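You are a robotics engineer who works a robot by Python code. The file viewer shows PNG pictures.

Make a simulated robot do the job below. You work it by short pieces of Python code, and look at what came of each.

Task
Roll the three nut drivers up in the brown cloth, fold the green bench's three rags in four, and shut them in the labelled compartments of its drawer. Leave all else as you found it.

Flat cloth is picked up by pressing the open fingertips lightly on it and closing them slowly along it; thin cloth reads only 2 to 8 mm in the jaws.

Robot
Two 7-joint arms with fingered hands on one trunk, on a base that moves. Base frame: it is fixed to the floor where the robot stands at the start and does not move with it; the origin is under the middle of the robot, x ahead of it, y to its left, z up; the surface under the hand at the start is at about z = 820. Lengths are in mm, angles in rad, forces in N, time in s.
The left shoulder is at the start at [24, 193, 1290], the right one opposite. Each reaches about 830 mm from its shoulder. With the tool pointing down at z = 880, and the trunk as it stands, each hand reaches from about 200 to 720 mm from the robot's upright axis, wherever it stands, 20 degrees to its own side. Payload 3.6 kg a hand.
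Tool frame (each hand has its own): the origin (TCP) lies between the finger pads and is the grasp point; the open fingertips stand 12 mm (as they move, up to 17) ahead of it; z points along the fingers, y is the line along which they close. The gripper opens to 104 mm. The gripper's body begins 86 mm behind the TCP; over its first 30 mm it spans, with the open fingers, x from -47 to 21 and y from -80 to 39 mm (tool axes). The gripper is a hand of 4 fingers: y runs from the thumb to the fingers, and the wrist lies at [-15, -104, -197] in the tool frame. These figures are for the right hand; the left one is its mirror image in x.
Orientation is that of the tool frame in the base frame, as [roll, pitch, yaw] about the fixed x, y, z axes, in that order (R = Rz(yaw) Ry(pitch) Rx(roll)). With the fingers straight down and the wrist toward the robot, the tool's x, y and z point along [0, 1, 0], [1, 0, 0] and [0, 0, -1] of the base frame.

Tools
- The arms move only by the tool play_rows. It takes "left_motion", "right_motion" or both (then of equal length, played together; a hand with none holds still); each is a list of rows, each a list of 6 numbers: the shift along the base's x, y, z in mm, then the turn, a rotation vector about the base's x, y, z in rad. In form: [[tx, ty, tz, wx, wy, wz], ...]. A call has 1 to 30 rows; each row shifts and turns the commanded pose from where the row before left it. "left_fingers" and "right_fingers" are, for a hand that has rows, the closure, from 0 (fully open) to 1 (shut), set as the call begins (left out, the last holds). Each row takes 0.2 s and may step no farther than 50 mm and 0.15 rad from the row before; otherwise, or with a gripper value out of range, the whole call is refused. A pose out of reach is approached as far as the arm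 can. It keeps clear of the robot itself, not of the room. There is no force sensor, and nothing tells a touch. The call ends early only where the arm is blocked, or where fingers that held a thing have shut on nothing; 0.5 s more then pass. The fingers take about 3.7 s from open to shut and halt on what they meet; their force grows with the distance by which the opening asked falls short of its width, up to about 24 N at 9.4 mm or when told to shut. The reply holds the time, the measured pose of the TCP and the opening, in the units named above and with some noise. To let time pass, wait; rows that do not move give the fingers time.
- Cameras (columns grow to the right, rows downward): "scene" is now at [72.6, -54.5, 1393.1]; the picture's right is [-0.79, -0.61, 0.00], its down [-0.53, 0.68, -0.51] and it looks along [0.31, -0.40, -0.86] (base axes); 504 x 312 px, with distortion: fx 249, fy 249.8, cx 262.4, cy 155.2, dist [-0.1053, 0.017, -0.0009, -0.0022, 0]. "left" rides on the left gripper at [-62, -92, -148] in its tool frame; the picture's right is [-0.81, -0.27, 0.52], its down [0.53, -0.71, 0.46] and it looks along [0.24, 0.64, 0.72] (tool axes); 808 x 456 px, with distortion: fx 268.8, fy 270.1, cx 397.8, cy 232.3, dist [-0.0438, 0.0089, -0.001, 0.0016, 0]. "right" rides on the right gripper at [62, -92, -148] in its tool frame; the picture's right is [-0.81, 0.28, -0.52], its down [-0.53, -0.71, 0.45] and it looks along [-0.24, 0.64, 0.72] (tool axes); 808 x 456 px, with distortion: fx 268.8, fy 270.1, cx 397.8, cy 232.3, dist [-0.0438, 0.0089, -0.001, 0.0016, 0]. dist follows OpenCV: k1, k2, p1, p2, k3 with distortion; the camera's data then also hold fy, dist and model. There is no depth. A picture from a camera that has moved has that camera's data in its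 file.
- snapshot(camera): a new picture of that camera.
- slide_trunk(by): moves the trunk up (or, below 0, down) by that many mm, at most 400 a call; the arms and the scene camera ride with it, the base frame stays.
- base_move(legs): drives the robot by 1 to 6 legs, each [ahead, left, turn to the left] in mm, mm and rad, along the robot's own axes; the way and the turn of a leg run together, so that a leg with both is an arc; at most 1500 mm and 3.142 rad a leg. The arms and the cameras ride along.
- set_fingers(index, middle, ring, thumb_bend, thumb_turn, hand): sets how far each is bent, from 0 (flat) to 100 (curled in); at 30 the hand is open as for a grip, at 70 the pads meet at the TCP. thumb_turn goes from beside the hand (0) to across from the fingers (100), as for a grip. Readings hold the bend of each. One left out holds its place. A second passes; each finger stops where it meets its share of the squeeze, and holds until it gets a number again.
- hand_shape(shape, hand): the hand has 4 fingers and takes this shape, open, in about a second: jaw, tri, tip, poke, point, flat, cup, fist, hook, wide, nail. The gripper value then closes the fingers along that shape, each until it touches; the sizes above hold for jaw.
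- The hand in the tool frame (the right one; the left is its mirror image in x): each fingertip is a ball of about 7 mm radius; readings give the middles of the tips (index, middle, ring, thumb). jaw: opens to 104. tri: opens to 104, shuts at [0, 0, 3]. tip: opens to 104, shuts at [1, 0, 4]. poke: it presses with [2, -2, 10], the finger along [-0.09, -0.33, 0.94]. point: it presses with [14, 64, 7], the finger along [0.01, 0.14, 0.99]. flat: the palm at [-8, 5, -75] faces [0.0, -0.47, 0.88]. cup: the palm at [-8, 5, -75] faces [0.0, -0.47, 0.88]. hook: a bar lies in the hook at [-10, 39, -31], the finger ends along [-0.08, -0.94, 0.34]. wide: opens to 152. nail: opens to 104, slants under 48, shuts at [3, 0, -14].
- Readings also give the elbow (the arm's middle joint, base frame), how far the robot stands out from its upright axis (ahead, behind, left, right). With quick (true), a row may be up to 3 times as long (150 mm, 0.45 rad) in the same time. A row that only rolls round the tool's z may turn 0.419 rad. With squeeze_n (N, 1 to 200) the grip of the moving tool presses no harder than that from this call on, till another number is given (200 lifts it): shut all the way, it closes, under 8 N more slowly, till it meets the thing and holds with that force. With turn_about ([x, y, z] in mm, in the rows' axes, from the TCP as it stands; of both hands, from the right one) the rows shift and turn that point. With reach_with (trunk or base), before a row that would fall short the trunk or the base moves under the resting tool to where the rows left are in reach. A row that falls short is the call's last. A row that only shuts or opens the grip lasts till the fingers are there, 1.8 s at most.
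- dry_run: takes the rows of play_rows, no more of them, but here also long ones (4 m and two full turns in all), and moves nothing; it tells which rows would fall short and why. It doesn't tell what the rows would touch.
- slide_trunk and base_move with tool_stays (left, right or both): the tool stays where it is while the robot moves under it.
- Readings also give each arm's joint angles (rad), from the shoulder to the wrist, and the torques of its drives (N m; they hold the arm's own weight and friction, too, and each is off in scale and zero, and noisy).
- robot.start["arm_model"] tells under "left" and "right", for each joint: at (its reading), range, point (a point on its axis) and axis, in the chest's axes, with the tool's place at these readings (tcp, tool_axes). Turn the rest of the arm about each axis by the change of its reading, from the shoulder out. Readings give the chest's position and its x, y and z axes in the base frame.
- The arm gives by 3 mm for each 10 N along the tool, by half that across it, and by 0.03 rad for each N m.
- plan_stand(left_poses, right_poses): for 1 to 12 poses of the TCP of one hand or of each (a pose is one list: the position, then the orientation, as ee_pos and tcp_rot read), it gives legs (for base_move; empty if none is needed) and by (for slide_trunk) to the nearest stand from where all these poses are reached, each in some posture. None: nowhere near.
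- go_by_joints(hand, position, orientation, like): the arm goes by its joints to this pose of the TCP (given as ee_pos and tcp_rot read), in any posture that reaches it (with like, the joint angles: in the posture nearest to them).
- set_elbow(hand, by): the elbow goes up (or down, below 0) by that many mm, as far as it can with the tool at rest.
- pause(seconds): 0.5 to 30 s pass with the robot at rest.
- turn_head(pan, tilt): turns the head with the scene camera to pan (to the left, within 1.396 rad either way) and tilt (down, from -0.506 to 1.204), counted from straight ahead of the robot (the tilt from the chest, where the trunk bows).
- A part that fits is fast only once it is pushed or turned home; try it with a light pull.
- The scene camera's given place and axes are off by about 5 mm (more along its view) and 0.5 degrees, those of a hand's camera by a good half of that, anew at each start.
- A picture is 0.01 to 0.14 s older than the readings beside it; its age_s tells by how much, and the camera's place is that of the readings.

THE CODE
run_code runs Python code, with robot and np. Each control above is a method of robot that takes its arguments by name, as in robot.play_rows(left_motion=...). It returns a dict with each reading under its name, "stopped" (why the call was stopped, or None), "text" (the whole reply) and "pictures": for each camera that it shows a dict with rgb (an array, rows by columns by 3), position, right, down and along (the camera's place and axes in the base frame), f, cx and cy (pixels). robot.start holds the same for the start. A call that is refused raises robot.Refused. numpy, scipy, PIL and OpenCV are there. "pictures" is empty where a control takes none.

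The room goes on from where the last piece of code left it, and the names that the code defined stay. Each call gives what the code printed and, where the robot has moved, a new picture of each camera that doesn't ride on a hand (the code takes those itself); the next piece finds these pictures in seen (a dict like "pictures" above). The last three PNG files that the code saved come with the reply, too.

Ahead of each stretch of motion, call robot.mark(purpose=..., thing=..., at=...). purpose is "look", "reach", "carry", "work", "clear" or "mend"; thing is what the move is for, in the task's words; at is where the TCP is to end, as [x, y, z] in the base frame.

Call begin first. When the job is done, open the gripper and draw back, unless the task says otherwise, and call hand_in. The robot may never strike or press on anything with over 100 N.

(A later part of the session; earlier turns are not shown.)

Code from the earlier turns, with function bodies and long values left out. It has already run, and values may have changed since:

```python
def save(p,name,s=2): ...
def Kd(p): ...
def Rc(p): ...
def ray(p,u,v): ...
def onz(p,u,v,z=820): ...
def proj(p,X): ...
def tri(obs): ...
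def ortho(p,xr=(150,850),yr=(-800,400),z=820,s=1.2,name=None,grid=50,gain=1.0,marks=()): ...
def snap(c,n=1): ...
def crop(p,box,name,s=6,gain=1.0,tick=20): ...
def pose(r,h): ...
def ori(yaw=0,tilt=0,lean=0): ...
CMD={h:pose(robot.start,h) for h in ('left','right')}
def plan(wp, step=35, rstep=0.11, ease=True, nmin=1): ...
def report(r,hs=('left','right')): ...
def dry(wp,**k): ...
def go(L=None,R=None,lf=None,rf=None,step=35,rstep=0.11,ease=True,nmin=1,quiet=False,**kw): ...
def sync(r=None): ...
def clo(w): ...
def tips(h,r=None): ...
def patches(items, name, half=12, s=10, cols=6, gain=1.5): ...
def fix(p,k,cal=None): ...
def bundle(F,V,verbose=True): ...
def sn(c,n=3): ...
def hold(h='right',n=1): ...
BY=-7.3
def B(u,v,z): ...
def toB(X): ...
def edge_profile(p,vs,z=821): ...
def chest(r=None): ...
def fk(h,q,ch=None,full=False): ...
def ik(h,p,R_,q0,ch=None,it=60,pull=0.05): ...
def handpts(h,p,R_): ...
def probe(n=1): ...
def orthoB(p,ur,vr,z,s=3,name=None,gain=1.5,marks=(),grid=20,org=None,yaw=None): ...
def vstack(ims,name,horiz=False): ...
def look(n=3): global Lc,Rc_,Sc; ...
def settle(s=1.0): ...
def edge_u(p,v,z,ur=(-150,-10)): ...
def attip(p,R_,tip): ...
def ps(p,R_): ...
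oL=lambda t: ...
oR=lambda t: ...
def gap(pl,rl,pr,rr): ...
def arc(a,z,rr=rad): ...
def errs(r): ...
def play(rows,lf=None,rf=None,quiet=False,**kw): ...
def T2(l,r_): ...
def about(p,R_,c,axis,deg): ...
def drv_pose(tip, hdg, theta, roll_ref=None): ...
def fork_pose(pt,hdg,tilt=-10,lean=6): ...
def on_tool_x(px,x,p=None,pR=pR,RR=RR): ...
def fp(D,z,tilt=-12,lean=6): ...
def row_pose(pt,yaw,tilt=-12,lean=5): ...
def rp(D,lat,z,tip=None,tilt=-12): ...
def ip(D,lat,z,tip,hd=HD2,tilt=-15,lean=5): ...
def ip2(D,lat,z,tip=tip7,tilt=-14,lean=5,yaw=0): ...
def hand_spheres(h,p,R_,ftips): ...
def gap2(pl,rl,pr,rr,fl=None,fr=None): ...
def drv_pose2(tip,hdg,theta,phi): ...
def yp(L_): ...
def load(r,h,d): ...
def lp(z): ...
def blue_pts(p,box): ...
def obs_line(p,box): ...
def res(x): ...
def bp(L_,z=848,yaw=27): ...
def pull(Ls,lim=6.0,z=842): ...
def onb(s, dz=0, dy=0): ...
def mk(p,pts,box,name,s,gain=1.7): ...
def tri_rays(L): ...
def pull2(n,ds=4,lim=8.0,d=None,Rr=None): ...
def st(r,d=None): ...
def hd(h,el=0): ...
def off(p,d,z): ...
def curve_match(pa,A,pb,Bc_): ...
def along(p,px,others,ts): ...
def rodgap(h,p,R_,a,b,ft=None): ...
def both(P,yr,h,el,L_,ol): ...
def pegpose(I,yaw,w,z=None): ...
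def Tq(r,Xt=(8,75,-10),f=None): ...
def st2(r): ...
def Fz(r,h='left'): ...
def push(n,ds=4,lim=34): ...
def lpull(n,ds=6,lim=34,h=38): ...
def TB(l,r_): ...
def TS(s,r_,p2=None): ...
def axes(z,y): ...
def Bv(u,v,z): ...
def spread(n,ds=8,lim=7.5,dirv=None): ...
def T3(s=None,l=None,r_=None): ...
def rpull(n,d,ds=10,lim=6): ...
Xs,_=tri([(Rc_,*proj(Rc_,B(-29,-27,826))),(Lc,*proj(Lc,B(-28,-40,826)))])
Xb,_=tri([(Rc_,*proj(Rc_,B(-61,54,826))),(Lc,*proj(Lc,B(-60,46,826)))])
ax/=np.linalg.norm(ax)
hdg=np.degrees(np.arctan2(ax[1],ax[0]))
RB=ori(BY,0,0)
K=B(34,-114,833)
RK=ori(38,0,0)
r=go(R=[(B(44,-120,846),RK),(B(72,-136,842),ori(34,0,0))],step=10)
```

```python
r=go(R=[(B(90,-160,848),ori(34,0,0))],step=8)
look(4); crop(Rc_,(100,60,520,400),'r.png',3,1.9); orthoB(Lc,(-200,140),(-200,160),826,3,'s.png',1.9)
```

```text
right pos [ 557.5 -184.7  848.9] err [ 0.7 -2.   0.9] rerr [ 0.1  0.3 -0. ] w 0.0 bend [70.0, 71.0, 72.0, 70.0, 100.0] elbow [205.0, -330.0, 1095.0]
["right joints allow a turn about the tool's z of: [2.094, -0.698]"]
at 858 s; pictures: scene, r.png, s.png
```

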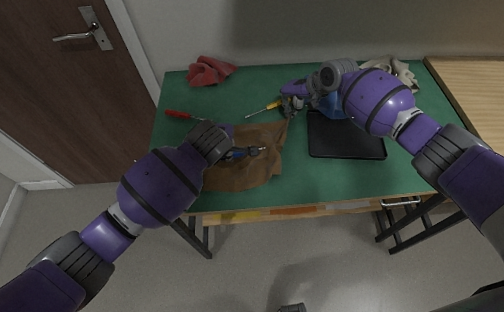

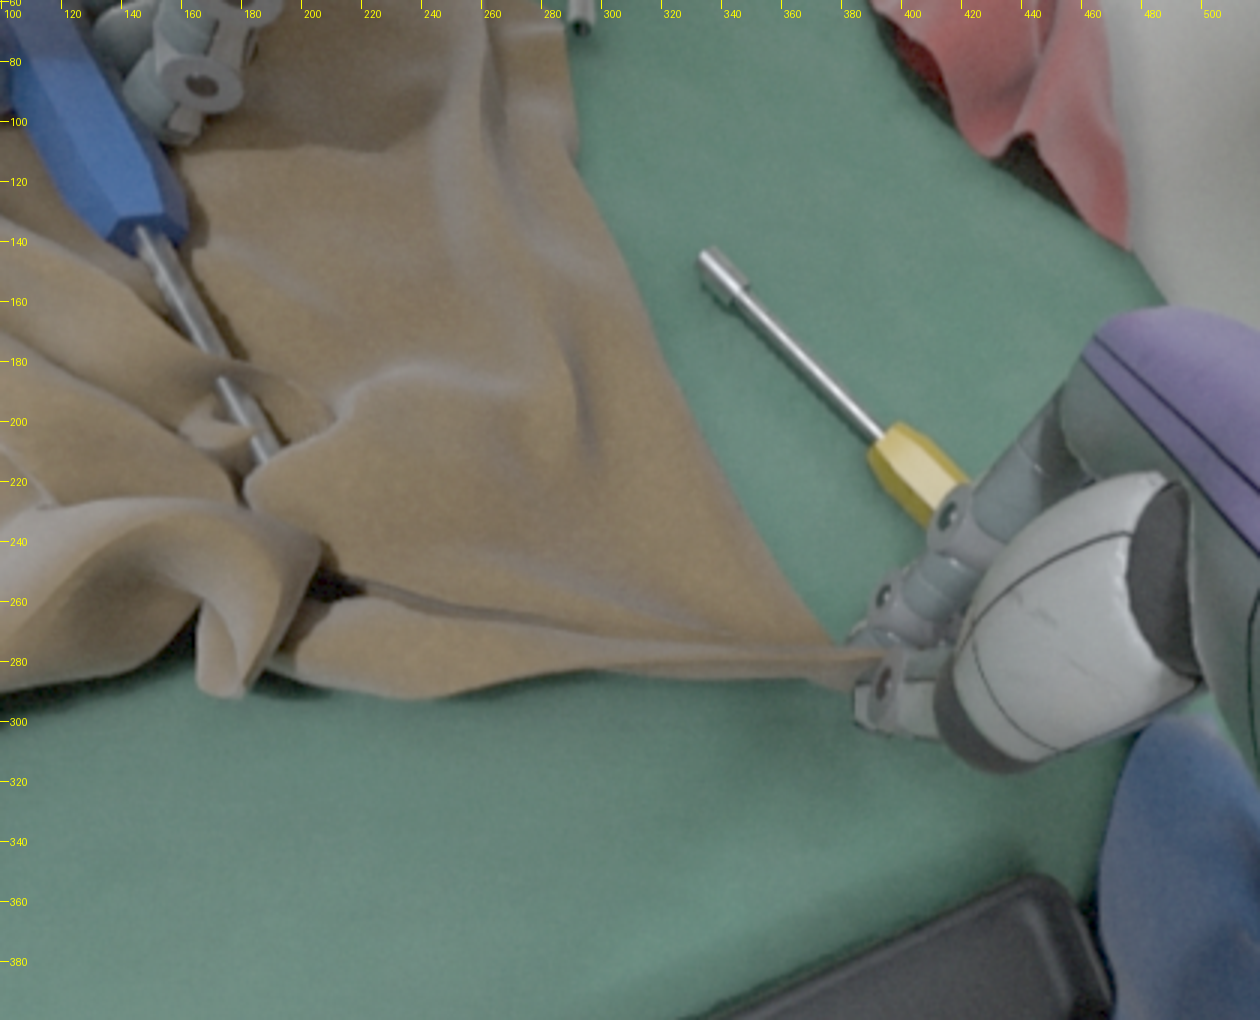

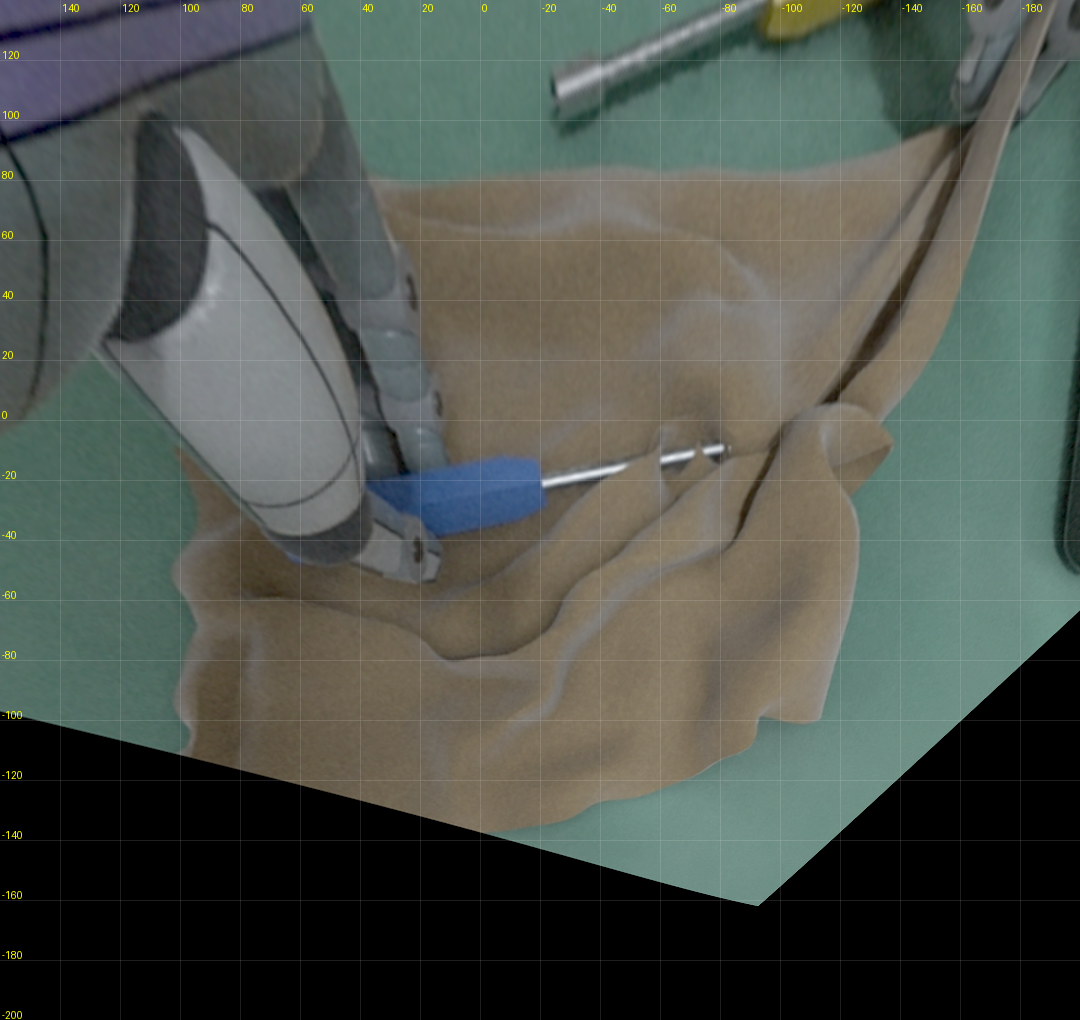

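```python
for yw,tl,ln in [(-20,0,0),(-20,0,25),(0,0,25),(30,-10,10),(60,-15,0),(75,-20,0),(85,-25,0)]:
    print(yw,tl,ln,gap2(*CMD['left'],B(-88,-103,838),ori(yw,tl,ln),None,[[6,36,3],[-11,36,4],[-28,36,0],[0,-36,2]]), ori(yw,tl,ln).apply([0,0,1]).round(2))
pr,rr=CMD['right']
robot.mark(purpose='reach',thing='near right corner of the brown cloth',at=B(-88,-103,838).tolist())
r=go(R=[(B(83,-153,842),rr)],step=8,quiet=True)
r=go(R=[(B(83,-153,846),rr)],step=1,rf=clo(56),quiet=True,ease=False)
Rw=[(B(80,-158,885),rr),(B(0,-175,915),ori(50,-12,0)),(B(-80,-150,900),ori(70,-18,0))]
print([gap2(*CMD['left'],*w) for w in Rw])
r=go(R=Rw,step=28,rstep=0.12)
look(5); crop(Rc_,(150,80,520,420),'r.png',3,1.9); orthoB(Lc,(-200,140),(-200,160),826,3,'s.png',1.9); orthoB(Rc_,(-200,140),(-200,160),826,3,'l.png',1.9)
```

```text
-20 0 0 (np.float64(-0.1), 28, 28) [ 0.  0. -1.]
-20 0 25 (np.float64(31.0), 28, 28) [ 0.14  0.4  -0.91]
0 0 25 (np.float64(54.5), 28, 28) [ 0.    0.42 -0.91]
30 -10 10 (np.float64(59.4), 28, 15) [ 0.06  0.24 -0.97]
60 -15 0 (np.float64(47.8), 28, 15) [ 0.13  0.22 -0.97]
75 -20 0 (np.float64(54.8), 28, 15) [ 0.09  0.33 -0.94]
85 -25 0 (np.float64(63.3), 28, 15) [ 0.04  0.42 -0.91]
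[(np.float64(125.1), 28, 28), (np.float64(132.4), 15, 1), (np.float64(67.1), 28, 2)]
right pos [ 389.5 -153.1  900.9] err [ 0.  -1.9  0.9] rerr [ 0.  -0.2  0.1] w 55.4 bend [49.0, 49.0, 49.0, 49.0, 100.0] elbow [87.0, -426.0, 1100.0]
["right joints allow a turn about the tool's z of: [2.793, -2.618]"]
at 865 s; pictures: scene, r.png, s.png, l.png
```

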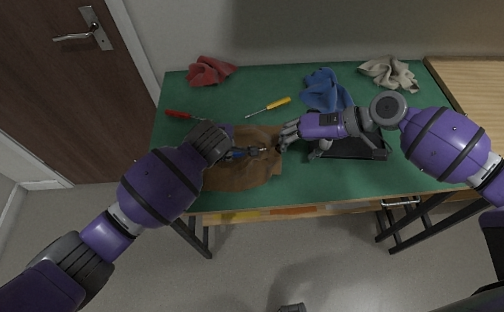

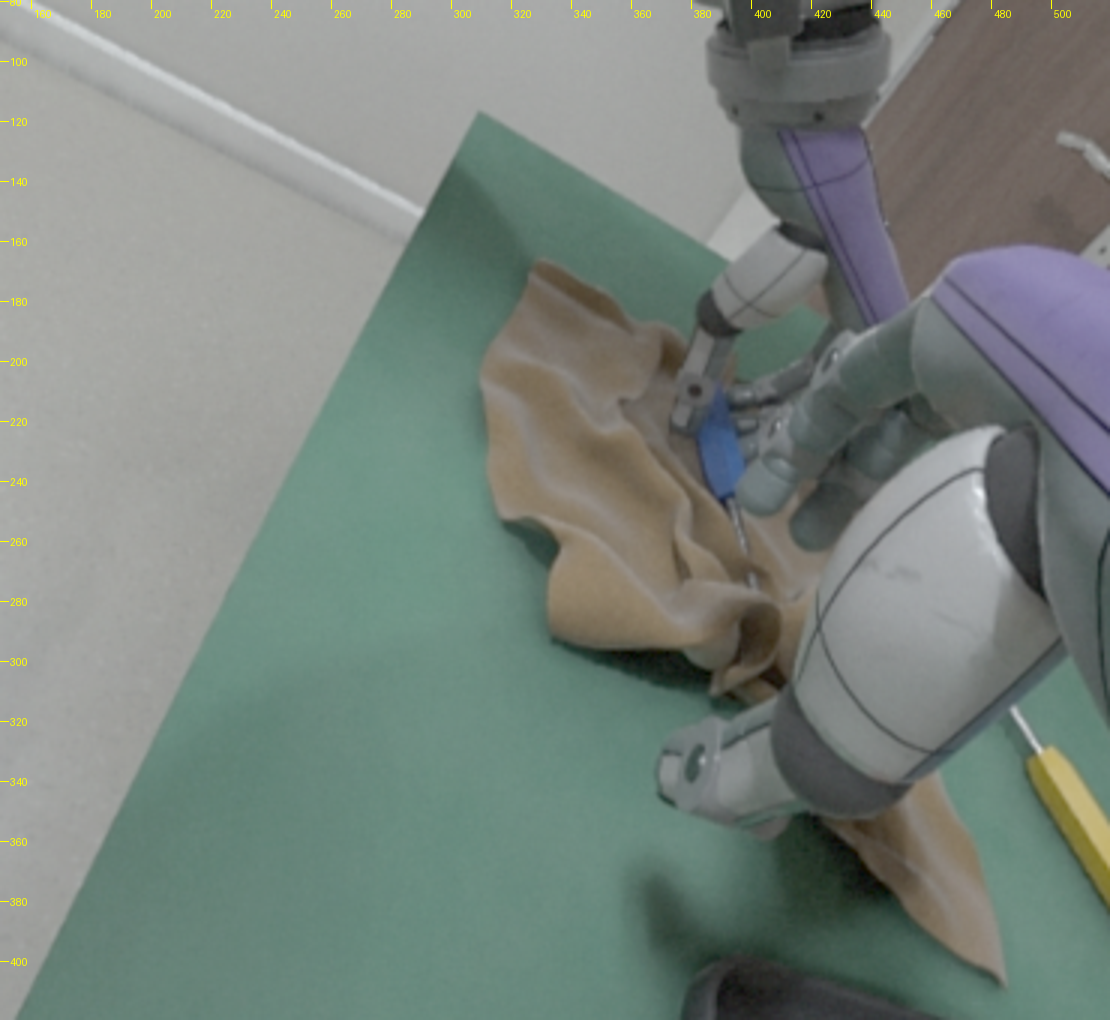

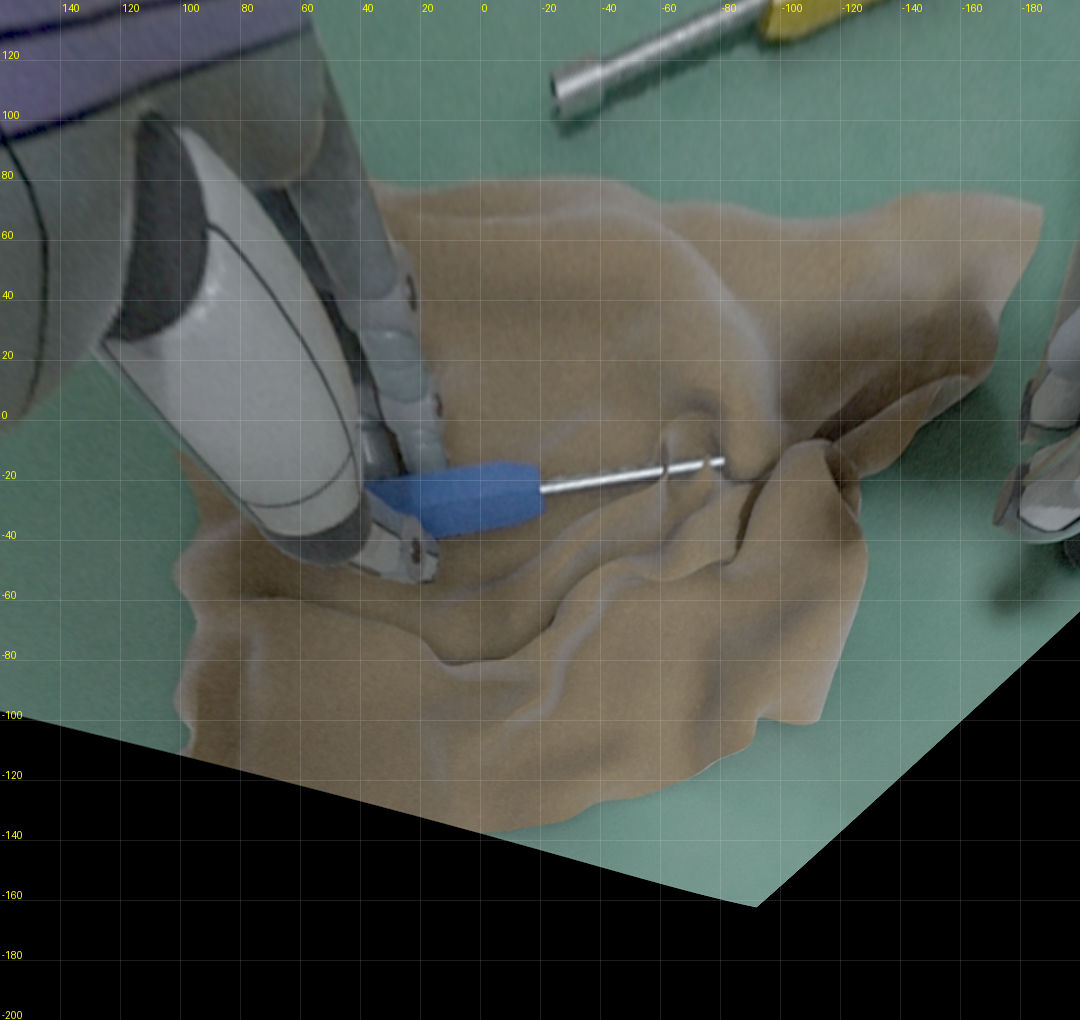

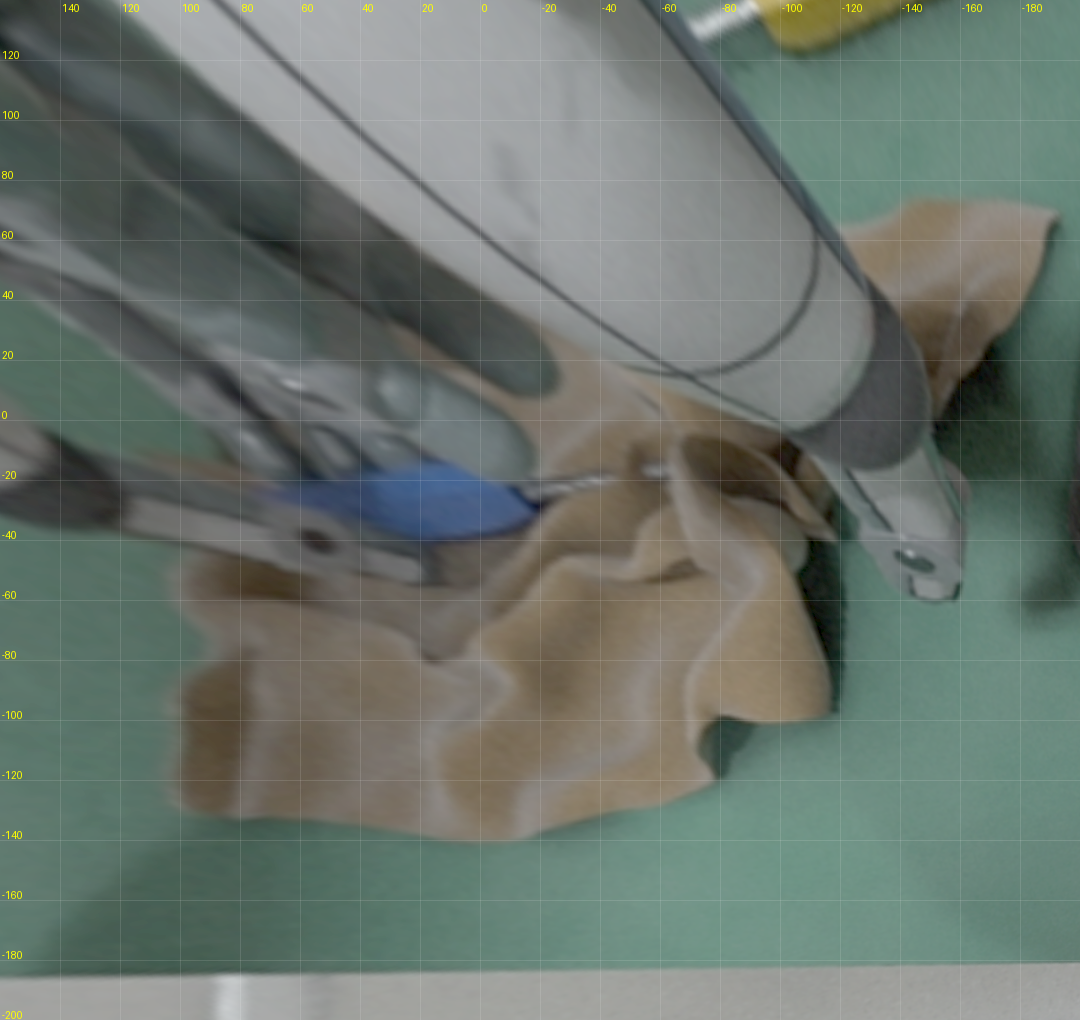

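```python
K=B(-90,-98,836); RK=ori(78,-5,0)
print(gap2(*CMD['left'],K,RK))
r=go(R=[(K+Bv(0,-8,26),ori(77,-8,0)),(K,RK)],step=[25,10],rf=clo(58),quiet=True)
r=play(hold('right',1),rf=1.0,squeeze_n=200,quiet=True); r=play(hold('right',3),quiet=True); print(r['right_bend'])
robot.mark(purpose='work',thing='brown cloth',at=B(-145,-135,844).tolist())
r=go(R=[(B(-100,-106,850),RK),(B(-140,-132,844),ori(80,-6,0))],step=10)
look(4); crop(Rc_,(200,100,560,420),'r.png',3,1.9); orthoB(Lc,(-200,140),(-200,160),826,3,'s.png',1.9)
```

```text
(np.float64(37.2), 28, 15)
[69.0, 71.0, 72.0, 70.0, 100.0]
right pos [ 333.6 -126.6  846.1] err [ 1.3 -0.9  2.1] rerr [-0.2 -0.2  0.4] w 0.0 bend [68.0, 71.0, 71.0, 70.0, 100.0] elbow [96.0, -415.0, 1091.0]
["right joints allow a turn about the tool's z of: [2.269, -2.443]"]
at 874 s; pictures: scene, r.png, s.png
```

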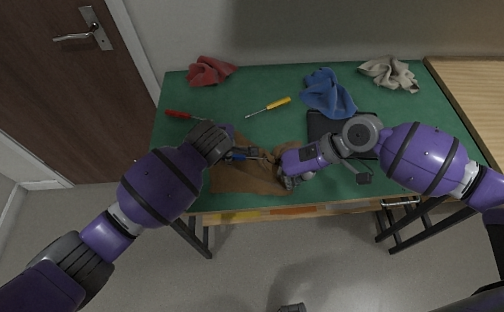

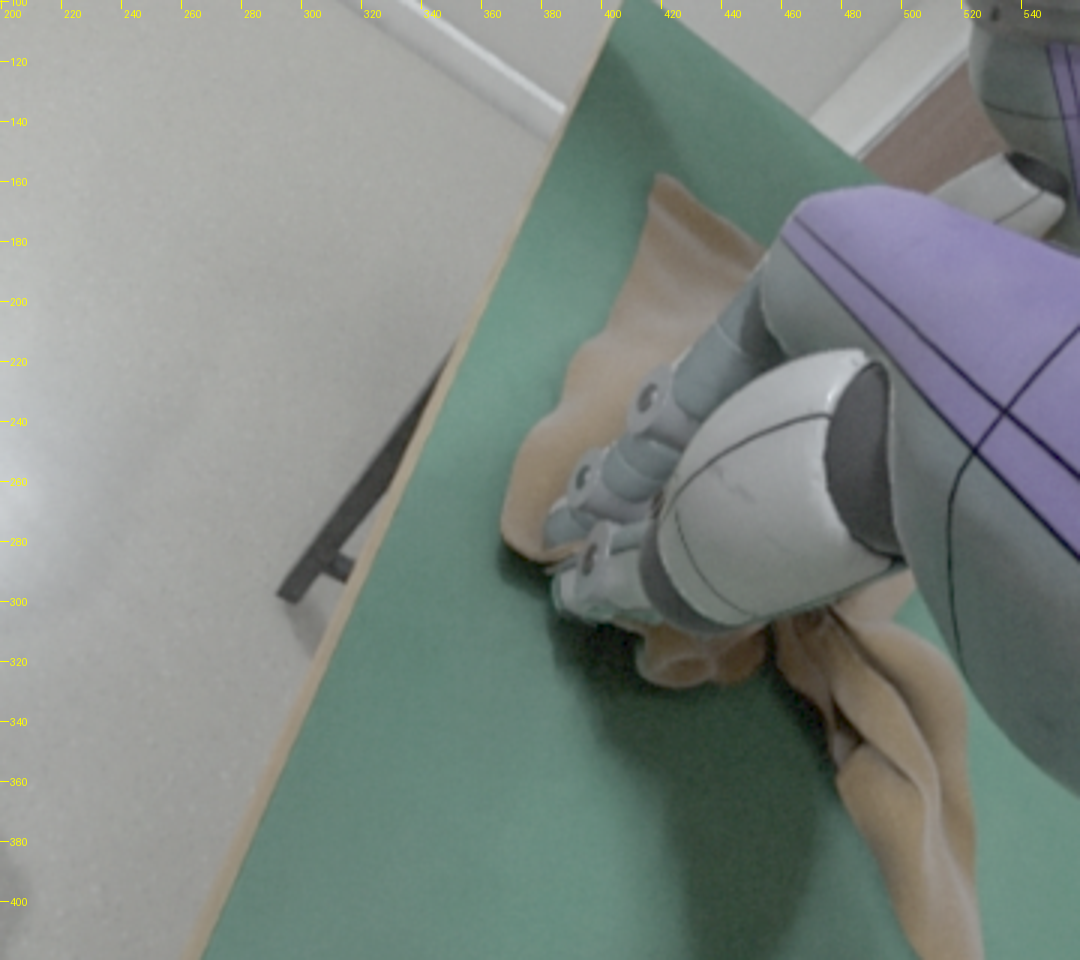

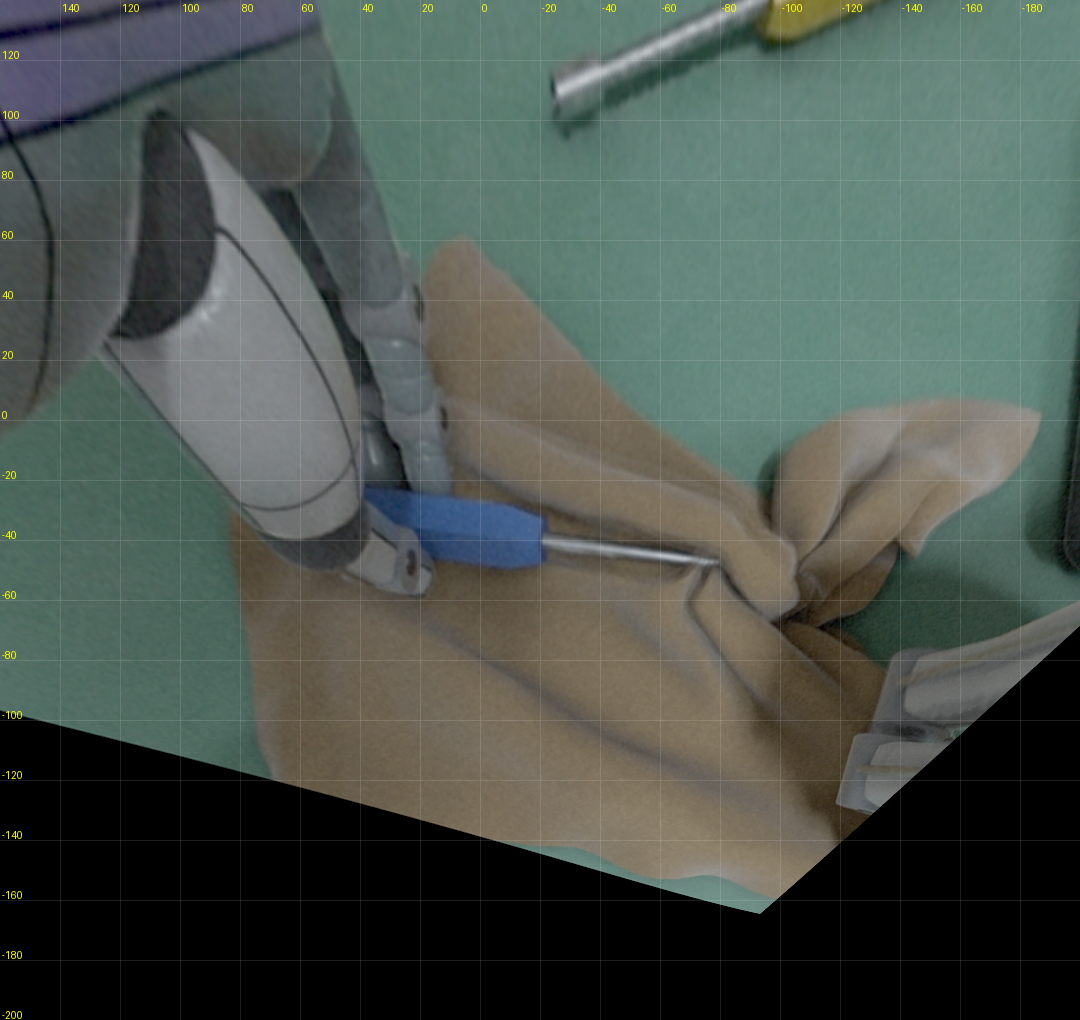

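```python
pl,rl=CMD['left']; pr,rr=CMD['right']
robot.mark(purpose='mend',thing='knotted right hem of the brown cloth',at=B(-120,-105,836).tolist())
r=go(L=[(pl+[0,0,-1],rl)],R=[(B(-128,-118,842),rr)],step=6,quiet=True)
pl,rl=CMD['left']; pr,rr=CMD['right']
r=go(L=[(pl+[0,0,0.5],rl)],R=[(pr+[0,0,3],rr)],step=1,lf=clo(34),rf=clo(50),quiet=True,ease=False,nmin=4)
Lw=[(pl+[0,0,40],rl),(B(-70,10,900),ori(-30,-3,0)),(B(-115,-40,905),ori(-65,-5,0))]
Rw=[(pr+Bv(0,-10,40),rr),(B(-70,-185,905),ori(70,-8,0)),(B(0,-205,915),ori(55,-8,0))]
print([gap2(*a,*b) for a,b in zip(Lw,Rw)])
d=dry({'left':Lw,'right':Rw})
if 'every row' in d['text']:
    r=go(L=Lw,R=Rw,step=28,rstep=0.12)
    look(5); crop(Rc_,(100,60,520,420),'r.png',3,1.9); orthoB(Lc,(-200,140),(-220,140),828,3,'s.png',1.9); orthoB(Rc_,(-200,140),(-220,140),828,3,'l.png',1.9)
```

```text
[(np.float64(50.3), 28, 15), (np.float64(121.3), 2, 1), (np.float64(118.5), 12, 1)]
dry 12 every row is in reach
left fingertips at the last pose, as now bent (base frame): [[373.0, -61.0, 902.0], [388.0, -54.0, 902.0], [404.0, -47.0, 906.0], [357.0, -14.0, 899.0]]
right fingertips at the last pose, as now bent (base frame): [[476.0, -188.0, 916.0], [490.0, -198.0, 916.0], [503.0, -206.0, 919.0], [444.0, -244.0, 908.0]]
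left pos [368.2 -36.5 903.7] err [-0.5  1.2 -1.3] rerr [ 0.2 -0.5  0.3] w 32.5 bend [57.0, 57.0, 57.0, 58.0, 100.0] elbow [188.0, 332.0, 1080.0]
right pos [ 462.6 -218.2  916.1] err [ 0.7 -2.3  1.1] rerr [-0.3  0.2  0. ] w 50.4 bend [51.0, 51.0, 51.0, 51.0, 100.0] elbow [127.0, -425.0, 1121.0]
["left joints allow a turn about the tool's z of: [3.142, -2.094]", "right joints allow a turn about the tool's z of: [4.538, -2.443]"]
at 881 s; pictures: scene, r.png, s.png, l.png
```

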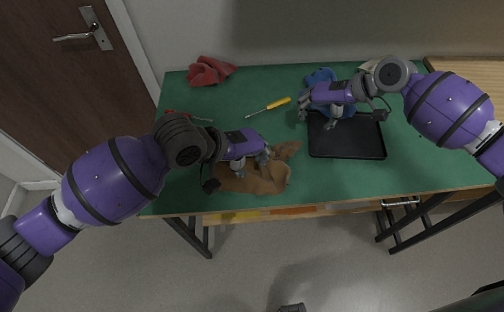

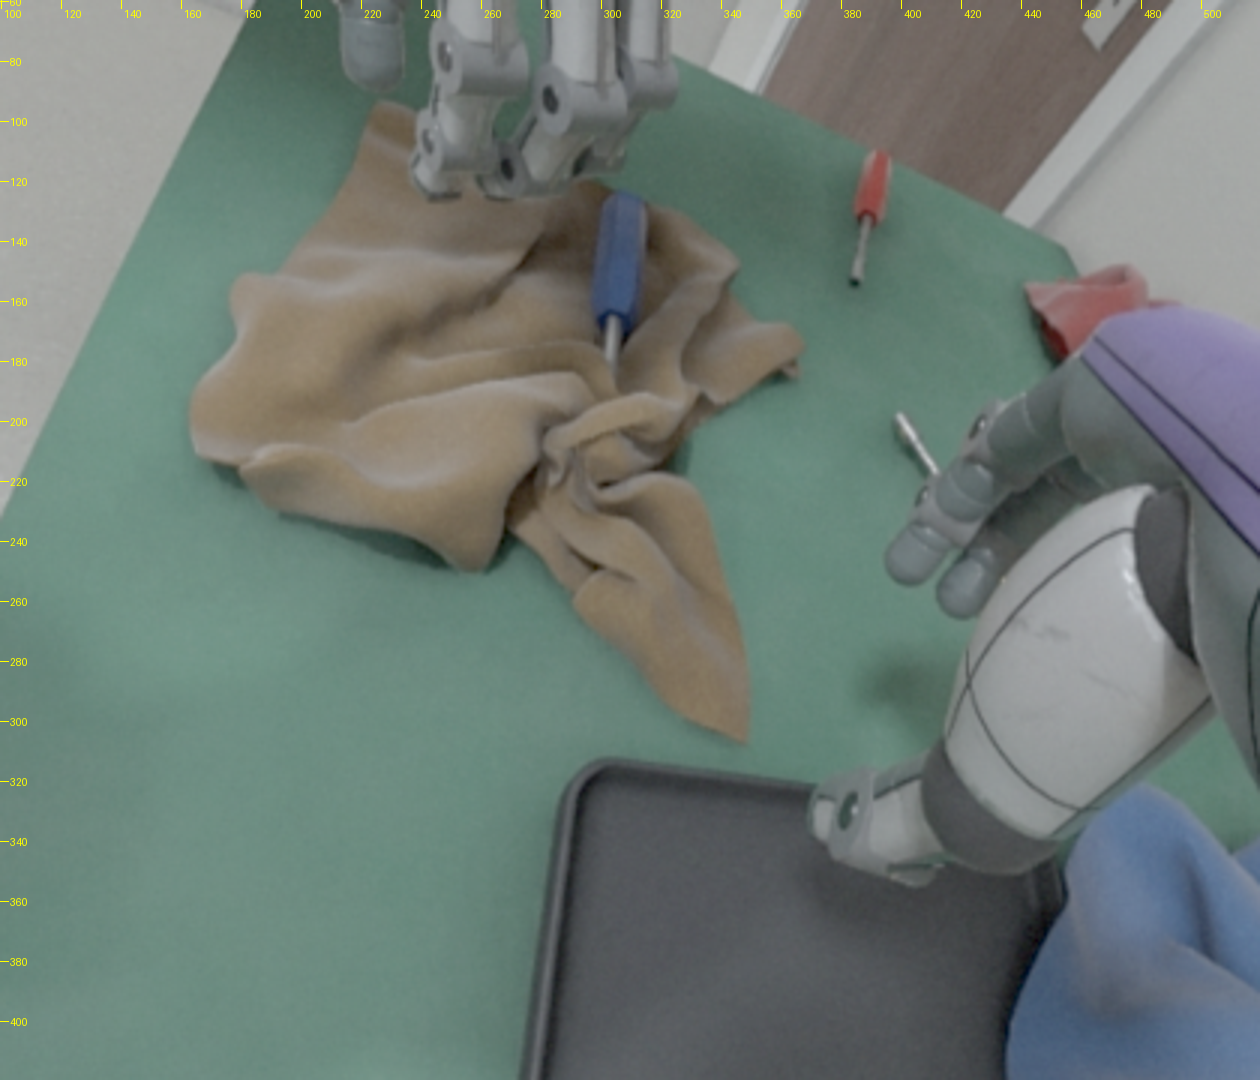

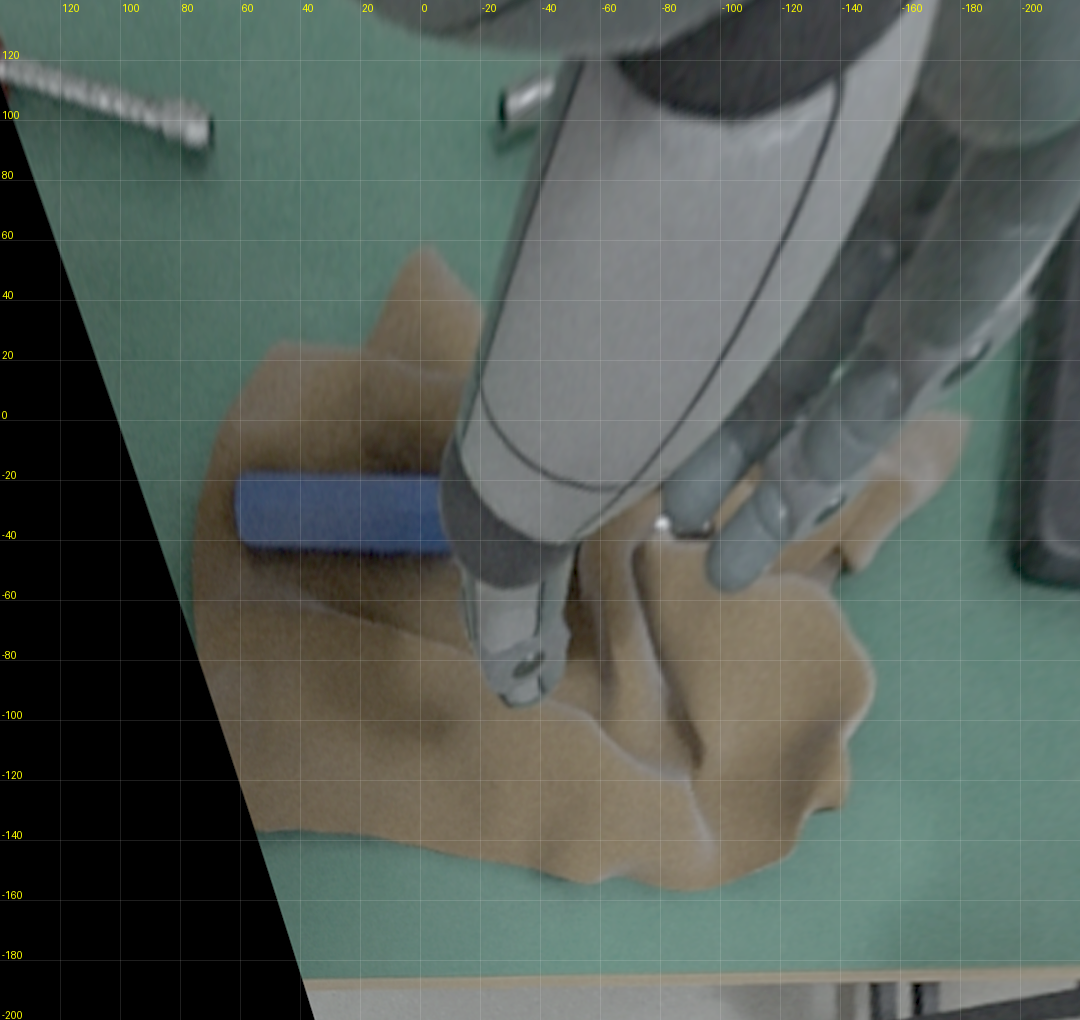

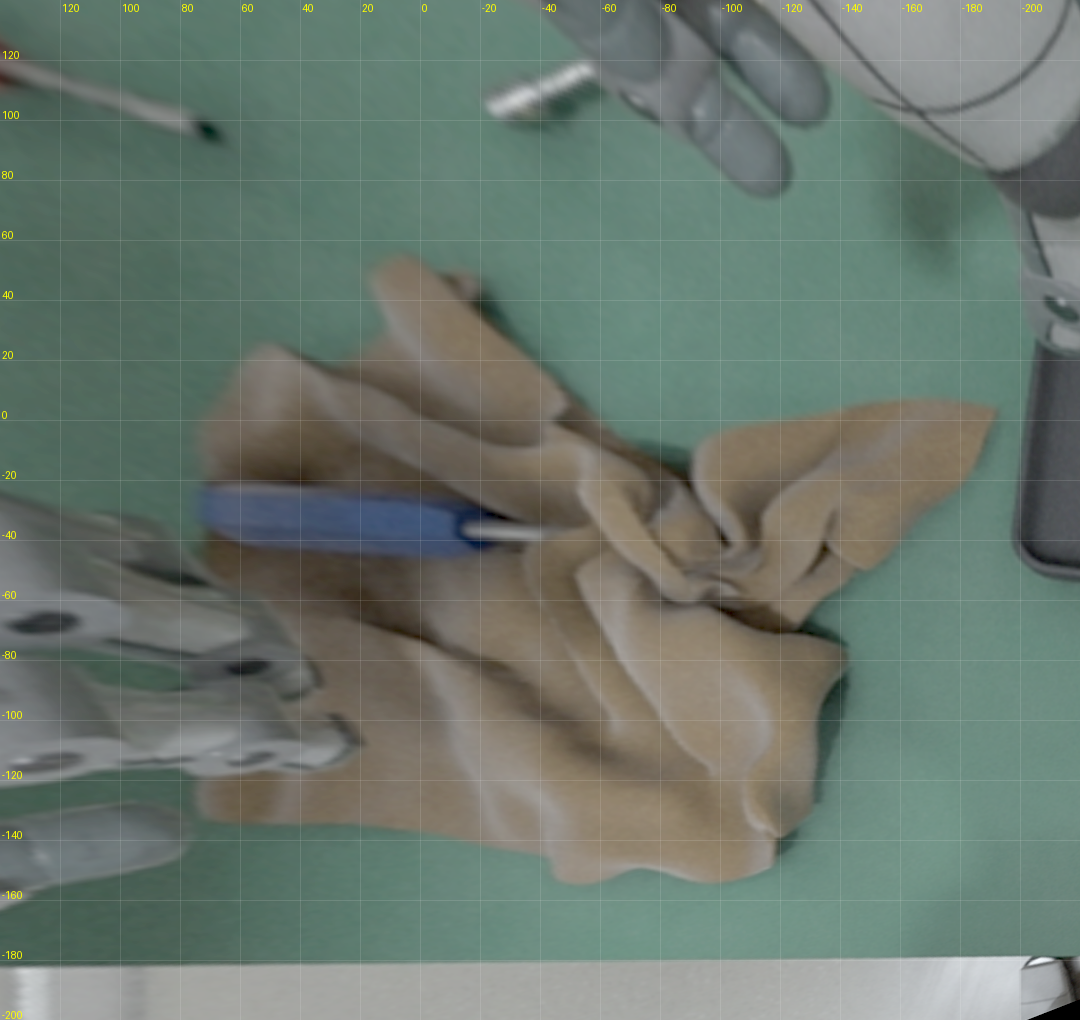

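```python
look(10)
crop(Rc_,(230,160,370,300),'r.png',9,2.0); crop(Lc,(330,170,500,330),'l.png',7,2.0); crop(Sc,(200,120,310,205),'s.png',10,1.8)
```

```text
at 881 s; pictures: r.png, l.png, s.png
```

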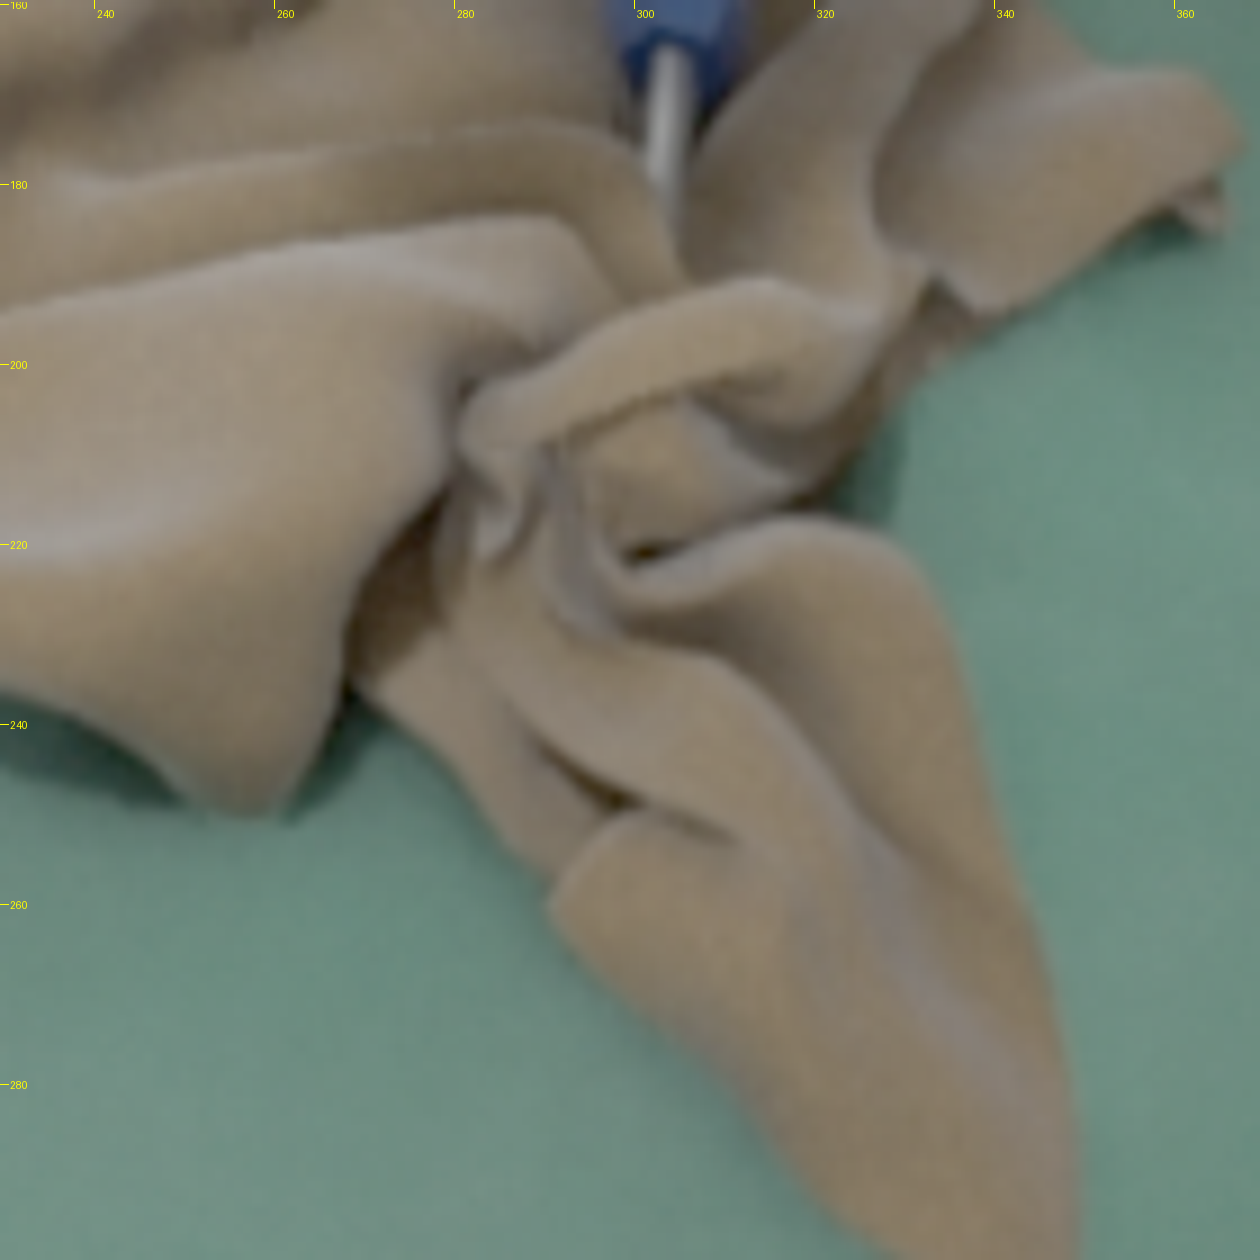

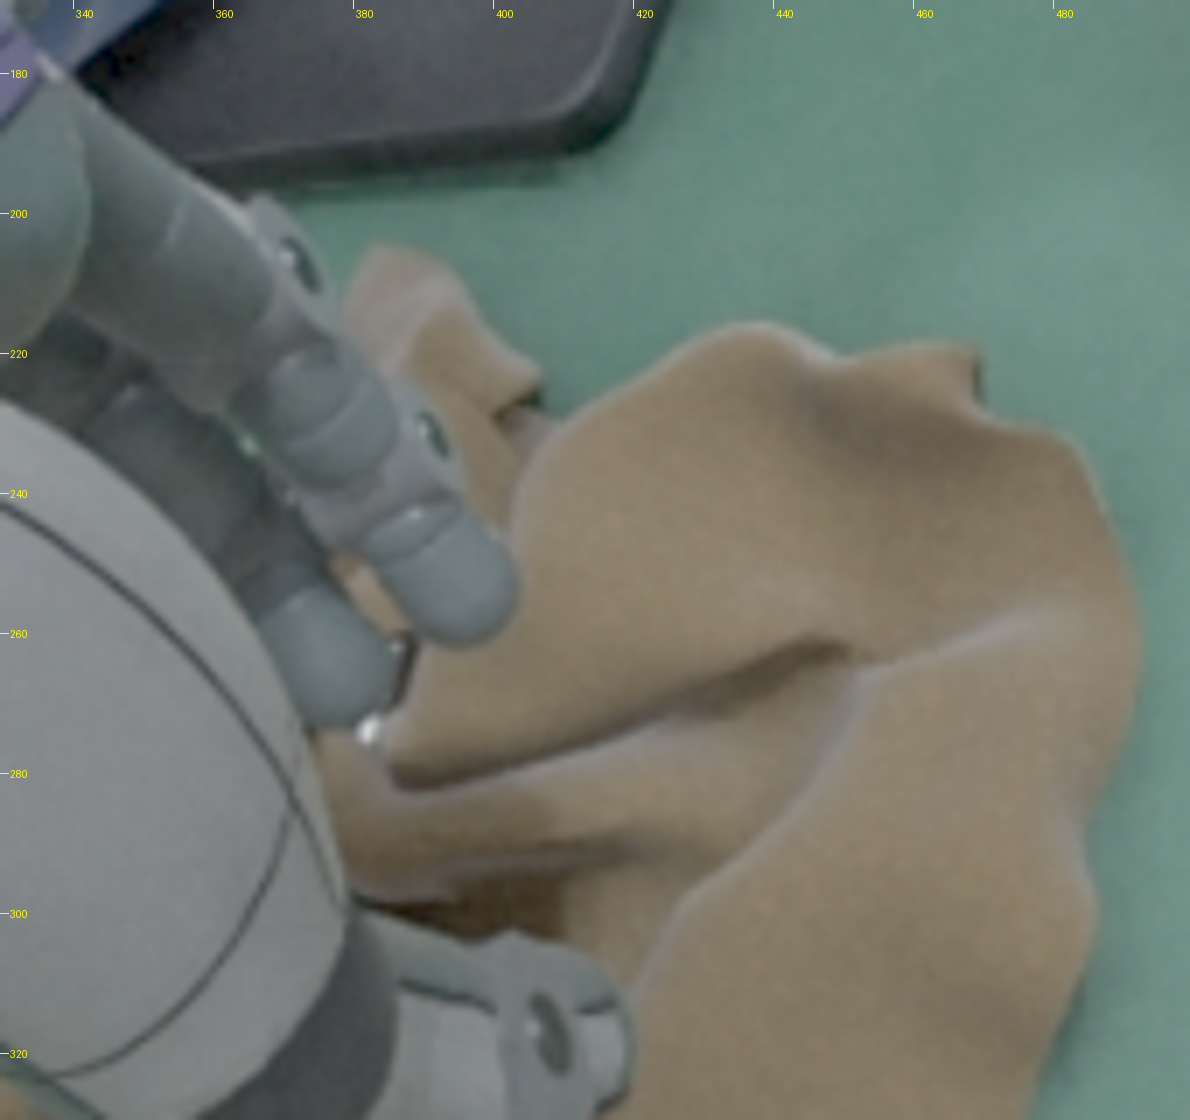

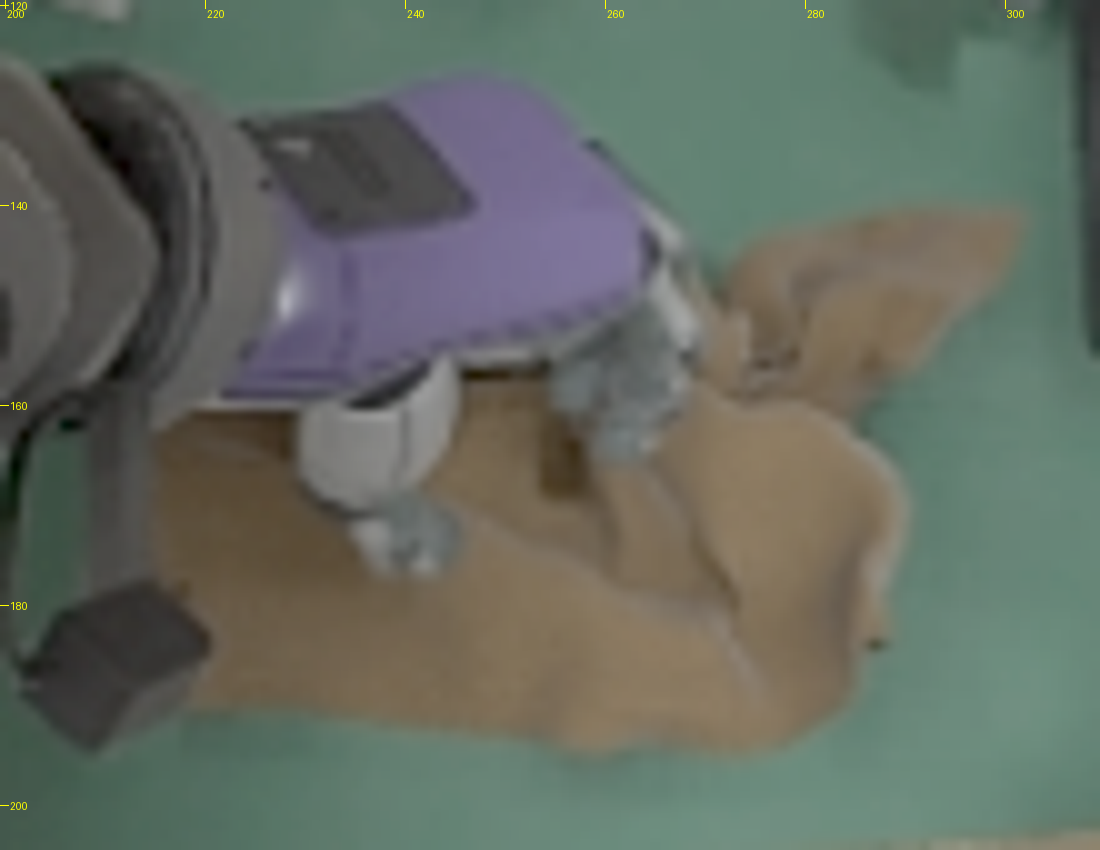

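```python
KR=B(-14,-158,834); RR_=ori(24,0,0)
KL=B(-120,-112,835); RL_=ori(-68,0,0)
ftL=[[-6,38,3],[11,38,4],[28,38,0],[0,-38,2]]; ftR=[[6,38,3],[-11,38,4],[-28,38,0],[0,-38,2]]
for yl,yr,ln in [(-68,24,0),(-68,35,0),(-68,35,12),(-85,40,12),(-68,45,15)]:
    print(yl,yr,ln,gap2(KL,ori(yl,0,0),KR,ori(yr,0,ln),ftL,ftR))
```

```text
-68 24 0 (np.float64(13.0), 16, 28)
-68 35 0 (np.float64(28.0), 12, 30)
-68 35 12 (np.float64(39.0), 11, 32)
-85 40 12 (np.float64(39.5), 11, 32)
-68 45 15 (np.float64(46.4), 11, 32)
at 881 s; pictures: none, as the robot has not moved
```

```python
KR=B(-14,-157,835); RR_=ori(34,0,11); KL=B(-120,-110,835); RL_=ori(-68,0,0)
Lw=[(KL+Bv(0,10,28),RL_),(KL,RL_)]; Rw=[(KR+Bv(0,-4,28),RR_),(KR,RR_)]
print([gap2(*a,*b,ftL,ftR) for a,b in zip(Lw,Rw)], [toB(KR+RR_.apply(t)).round() for t in ftR])
robot.mark(purpose='reach',thing='both corners of the right hem',at=KL.tolist())
r=go(L=Lw,R=Rw,step=[22,10],lf=clo(66),rf=clo(62),quiet=True)
r=play(hold(['left','right'],1),lf=1.0,rf=1.0,squeeze_n=200,quiet=True); r=play(hold(['left','right'],3),quiet=True); print(r['left_bend'],r['right_bend'])
robot.mark(purpose='mend',thing='knotted right hem of the brown cloth',at=B(15,-165,885).tolist())
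r=go(L=[(KL+Bv(-3,8,22),RL_),(B(-135,-65,885),ori(-62,-8,0))],R=[(KR+Bv(2,0,22),RR_),(B(10,-165,885),ori(36,-8,8))],step=12)
print(np.linalg.norm(CMD['left'][0]-CMD['right'][0]))
look(5); crop(Rc_,(150,100,480,400),'r.png',4,1.9); crop(Lc,(300,120,620,400),'l.png',4,1.9)
```

```text
[(np.float64(50.8), 12, 30), (np.float64(38.8), 11, 32)] [array([  10., -127.,  833.]), array([  21., -139.,  829.]), array([  33., -153.,  830.]), array([ -43., -182.,  833.])]
[70.0, 71.0, 72.0, 70.0, 100.0] [68.0, 70.0, 72.0, 70.0, 100.0]
left pos [345.6 -59.2 884.4] err [-0.1  0.7 -0.6] rerr [ 0.  -0.3  0.2] w 0.0 bend [70.0, 72.0, 71.0, 70.0, 100.0] elbow [167.0, 322.0, 1058.0]
right pos [ 477.3 -179.   886.3] err [ 0.4 -1.5  1.3] rerr [ 0.   0.1 -0.2] w 0.0 bend [70.0, 70.0, 72.0, 70.0, 100.0] elbow [132.0, -402.0, 1098.0]
["left joints allow a turn about the tool's z of: [3.491, -1.571]", "right joints allow a turn about the tool's z of: [2.269, -1.745]"]
176.13914953808532
at 889 s; pictures: scene, r.png, l.png
```

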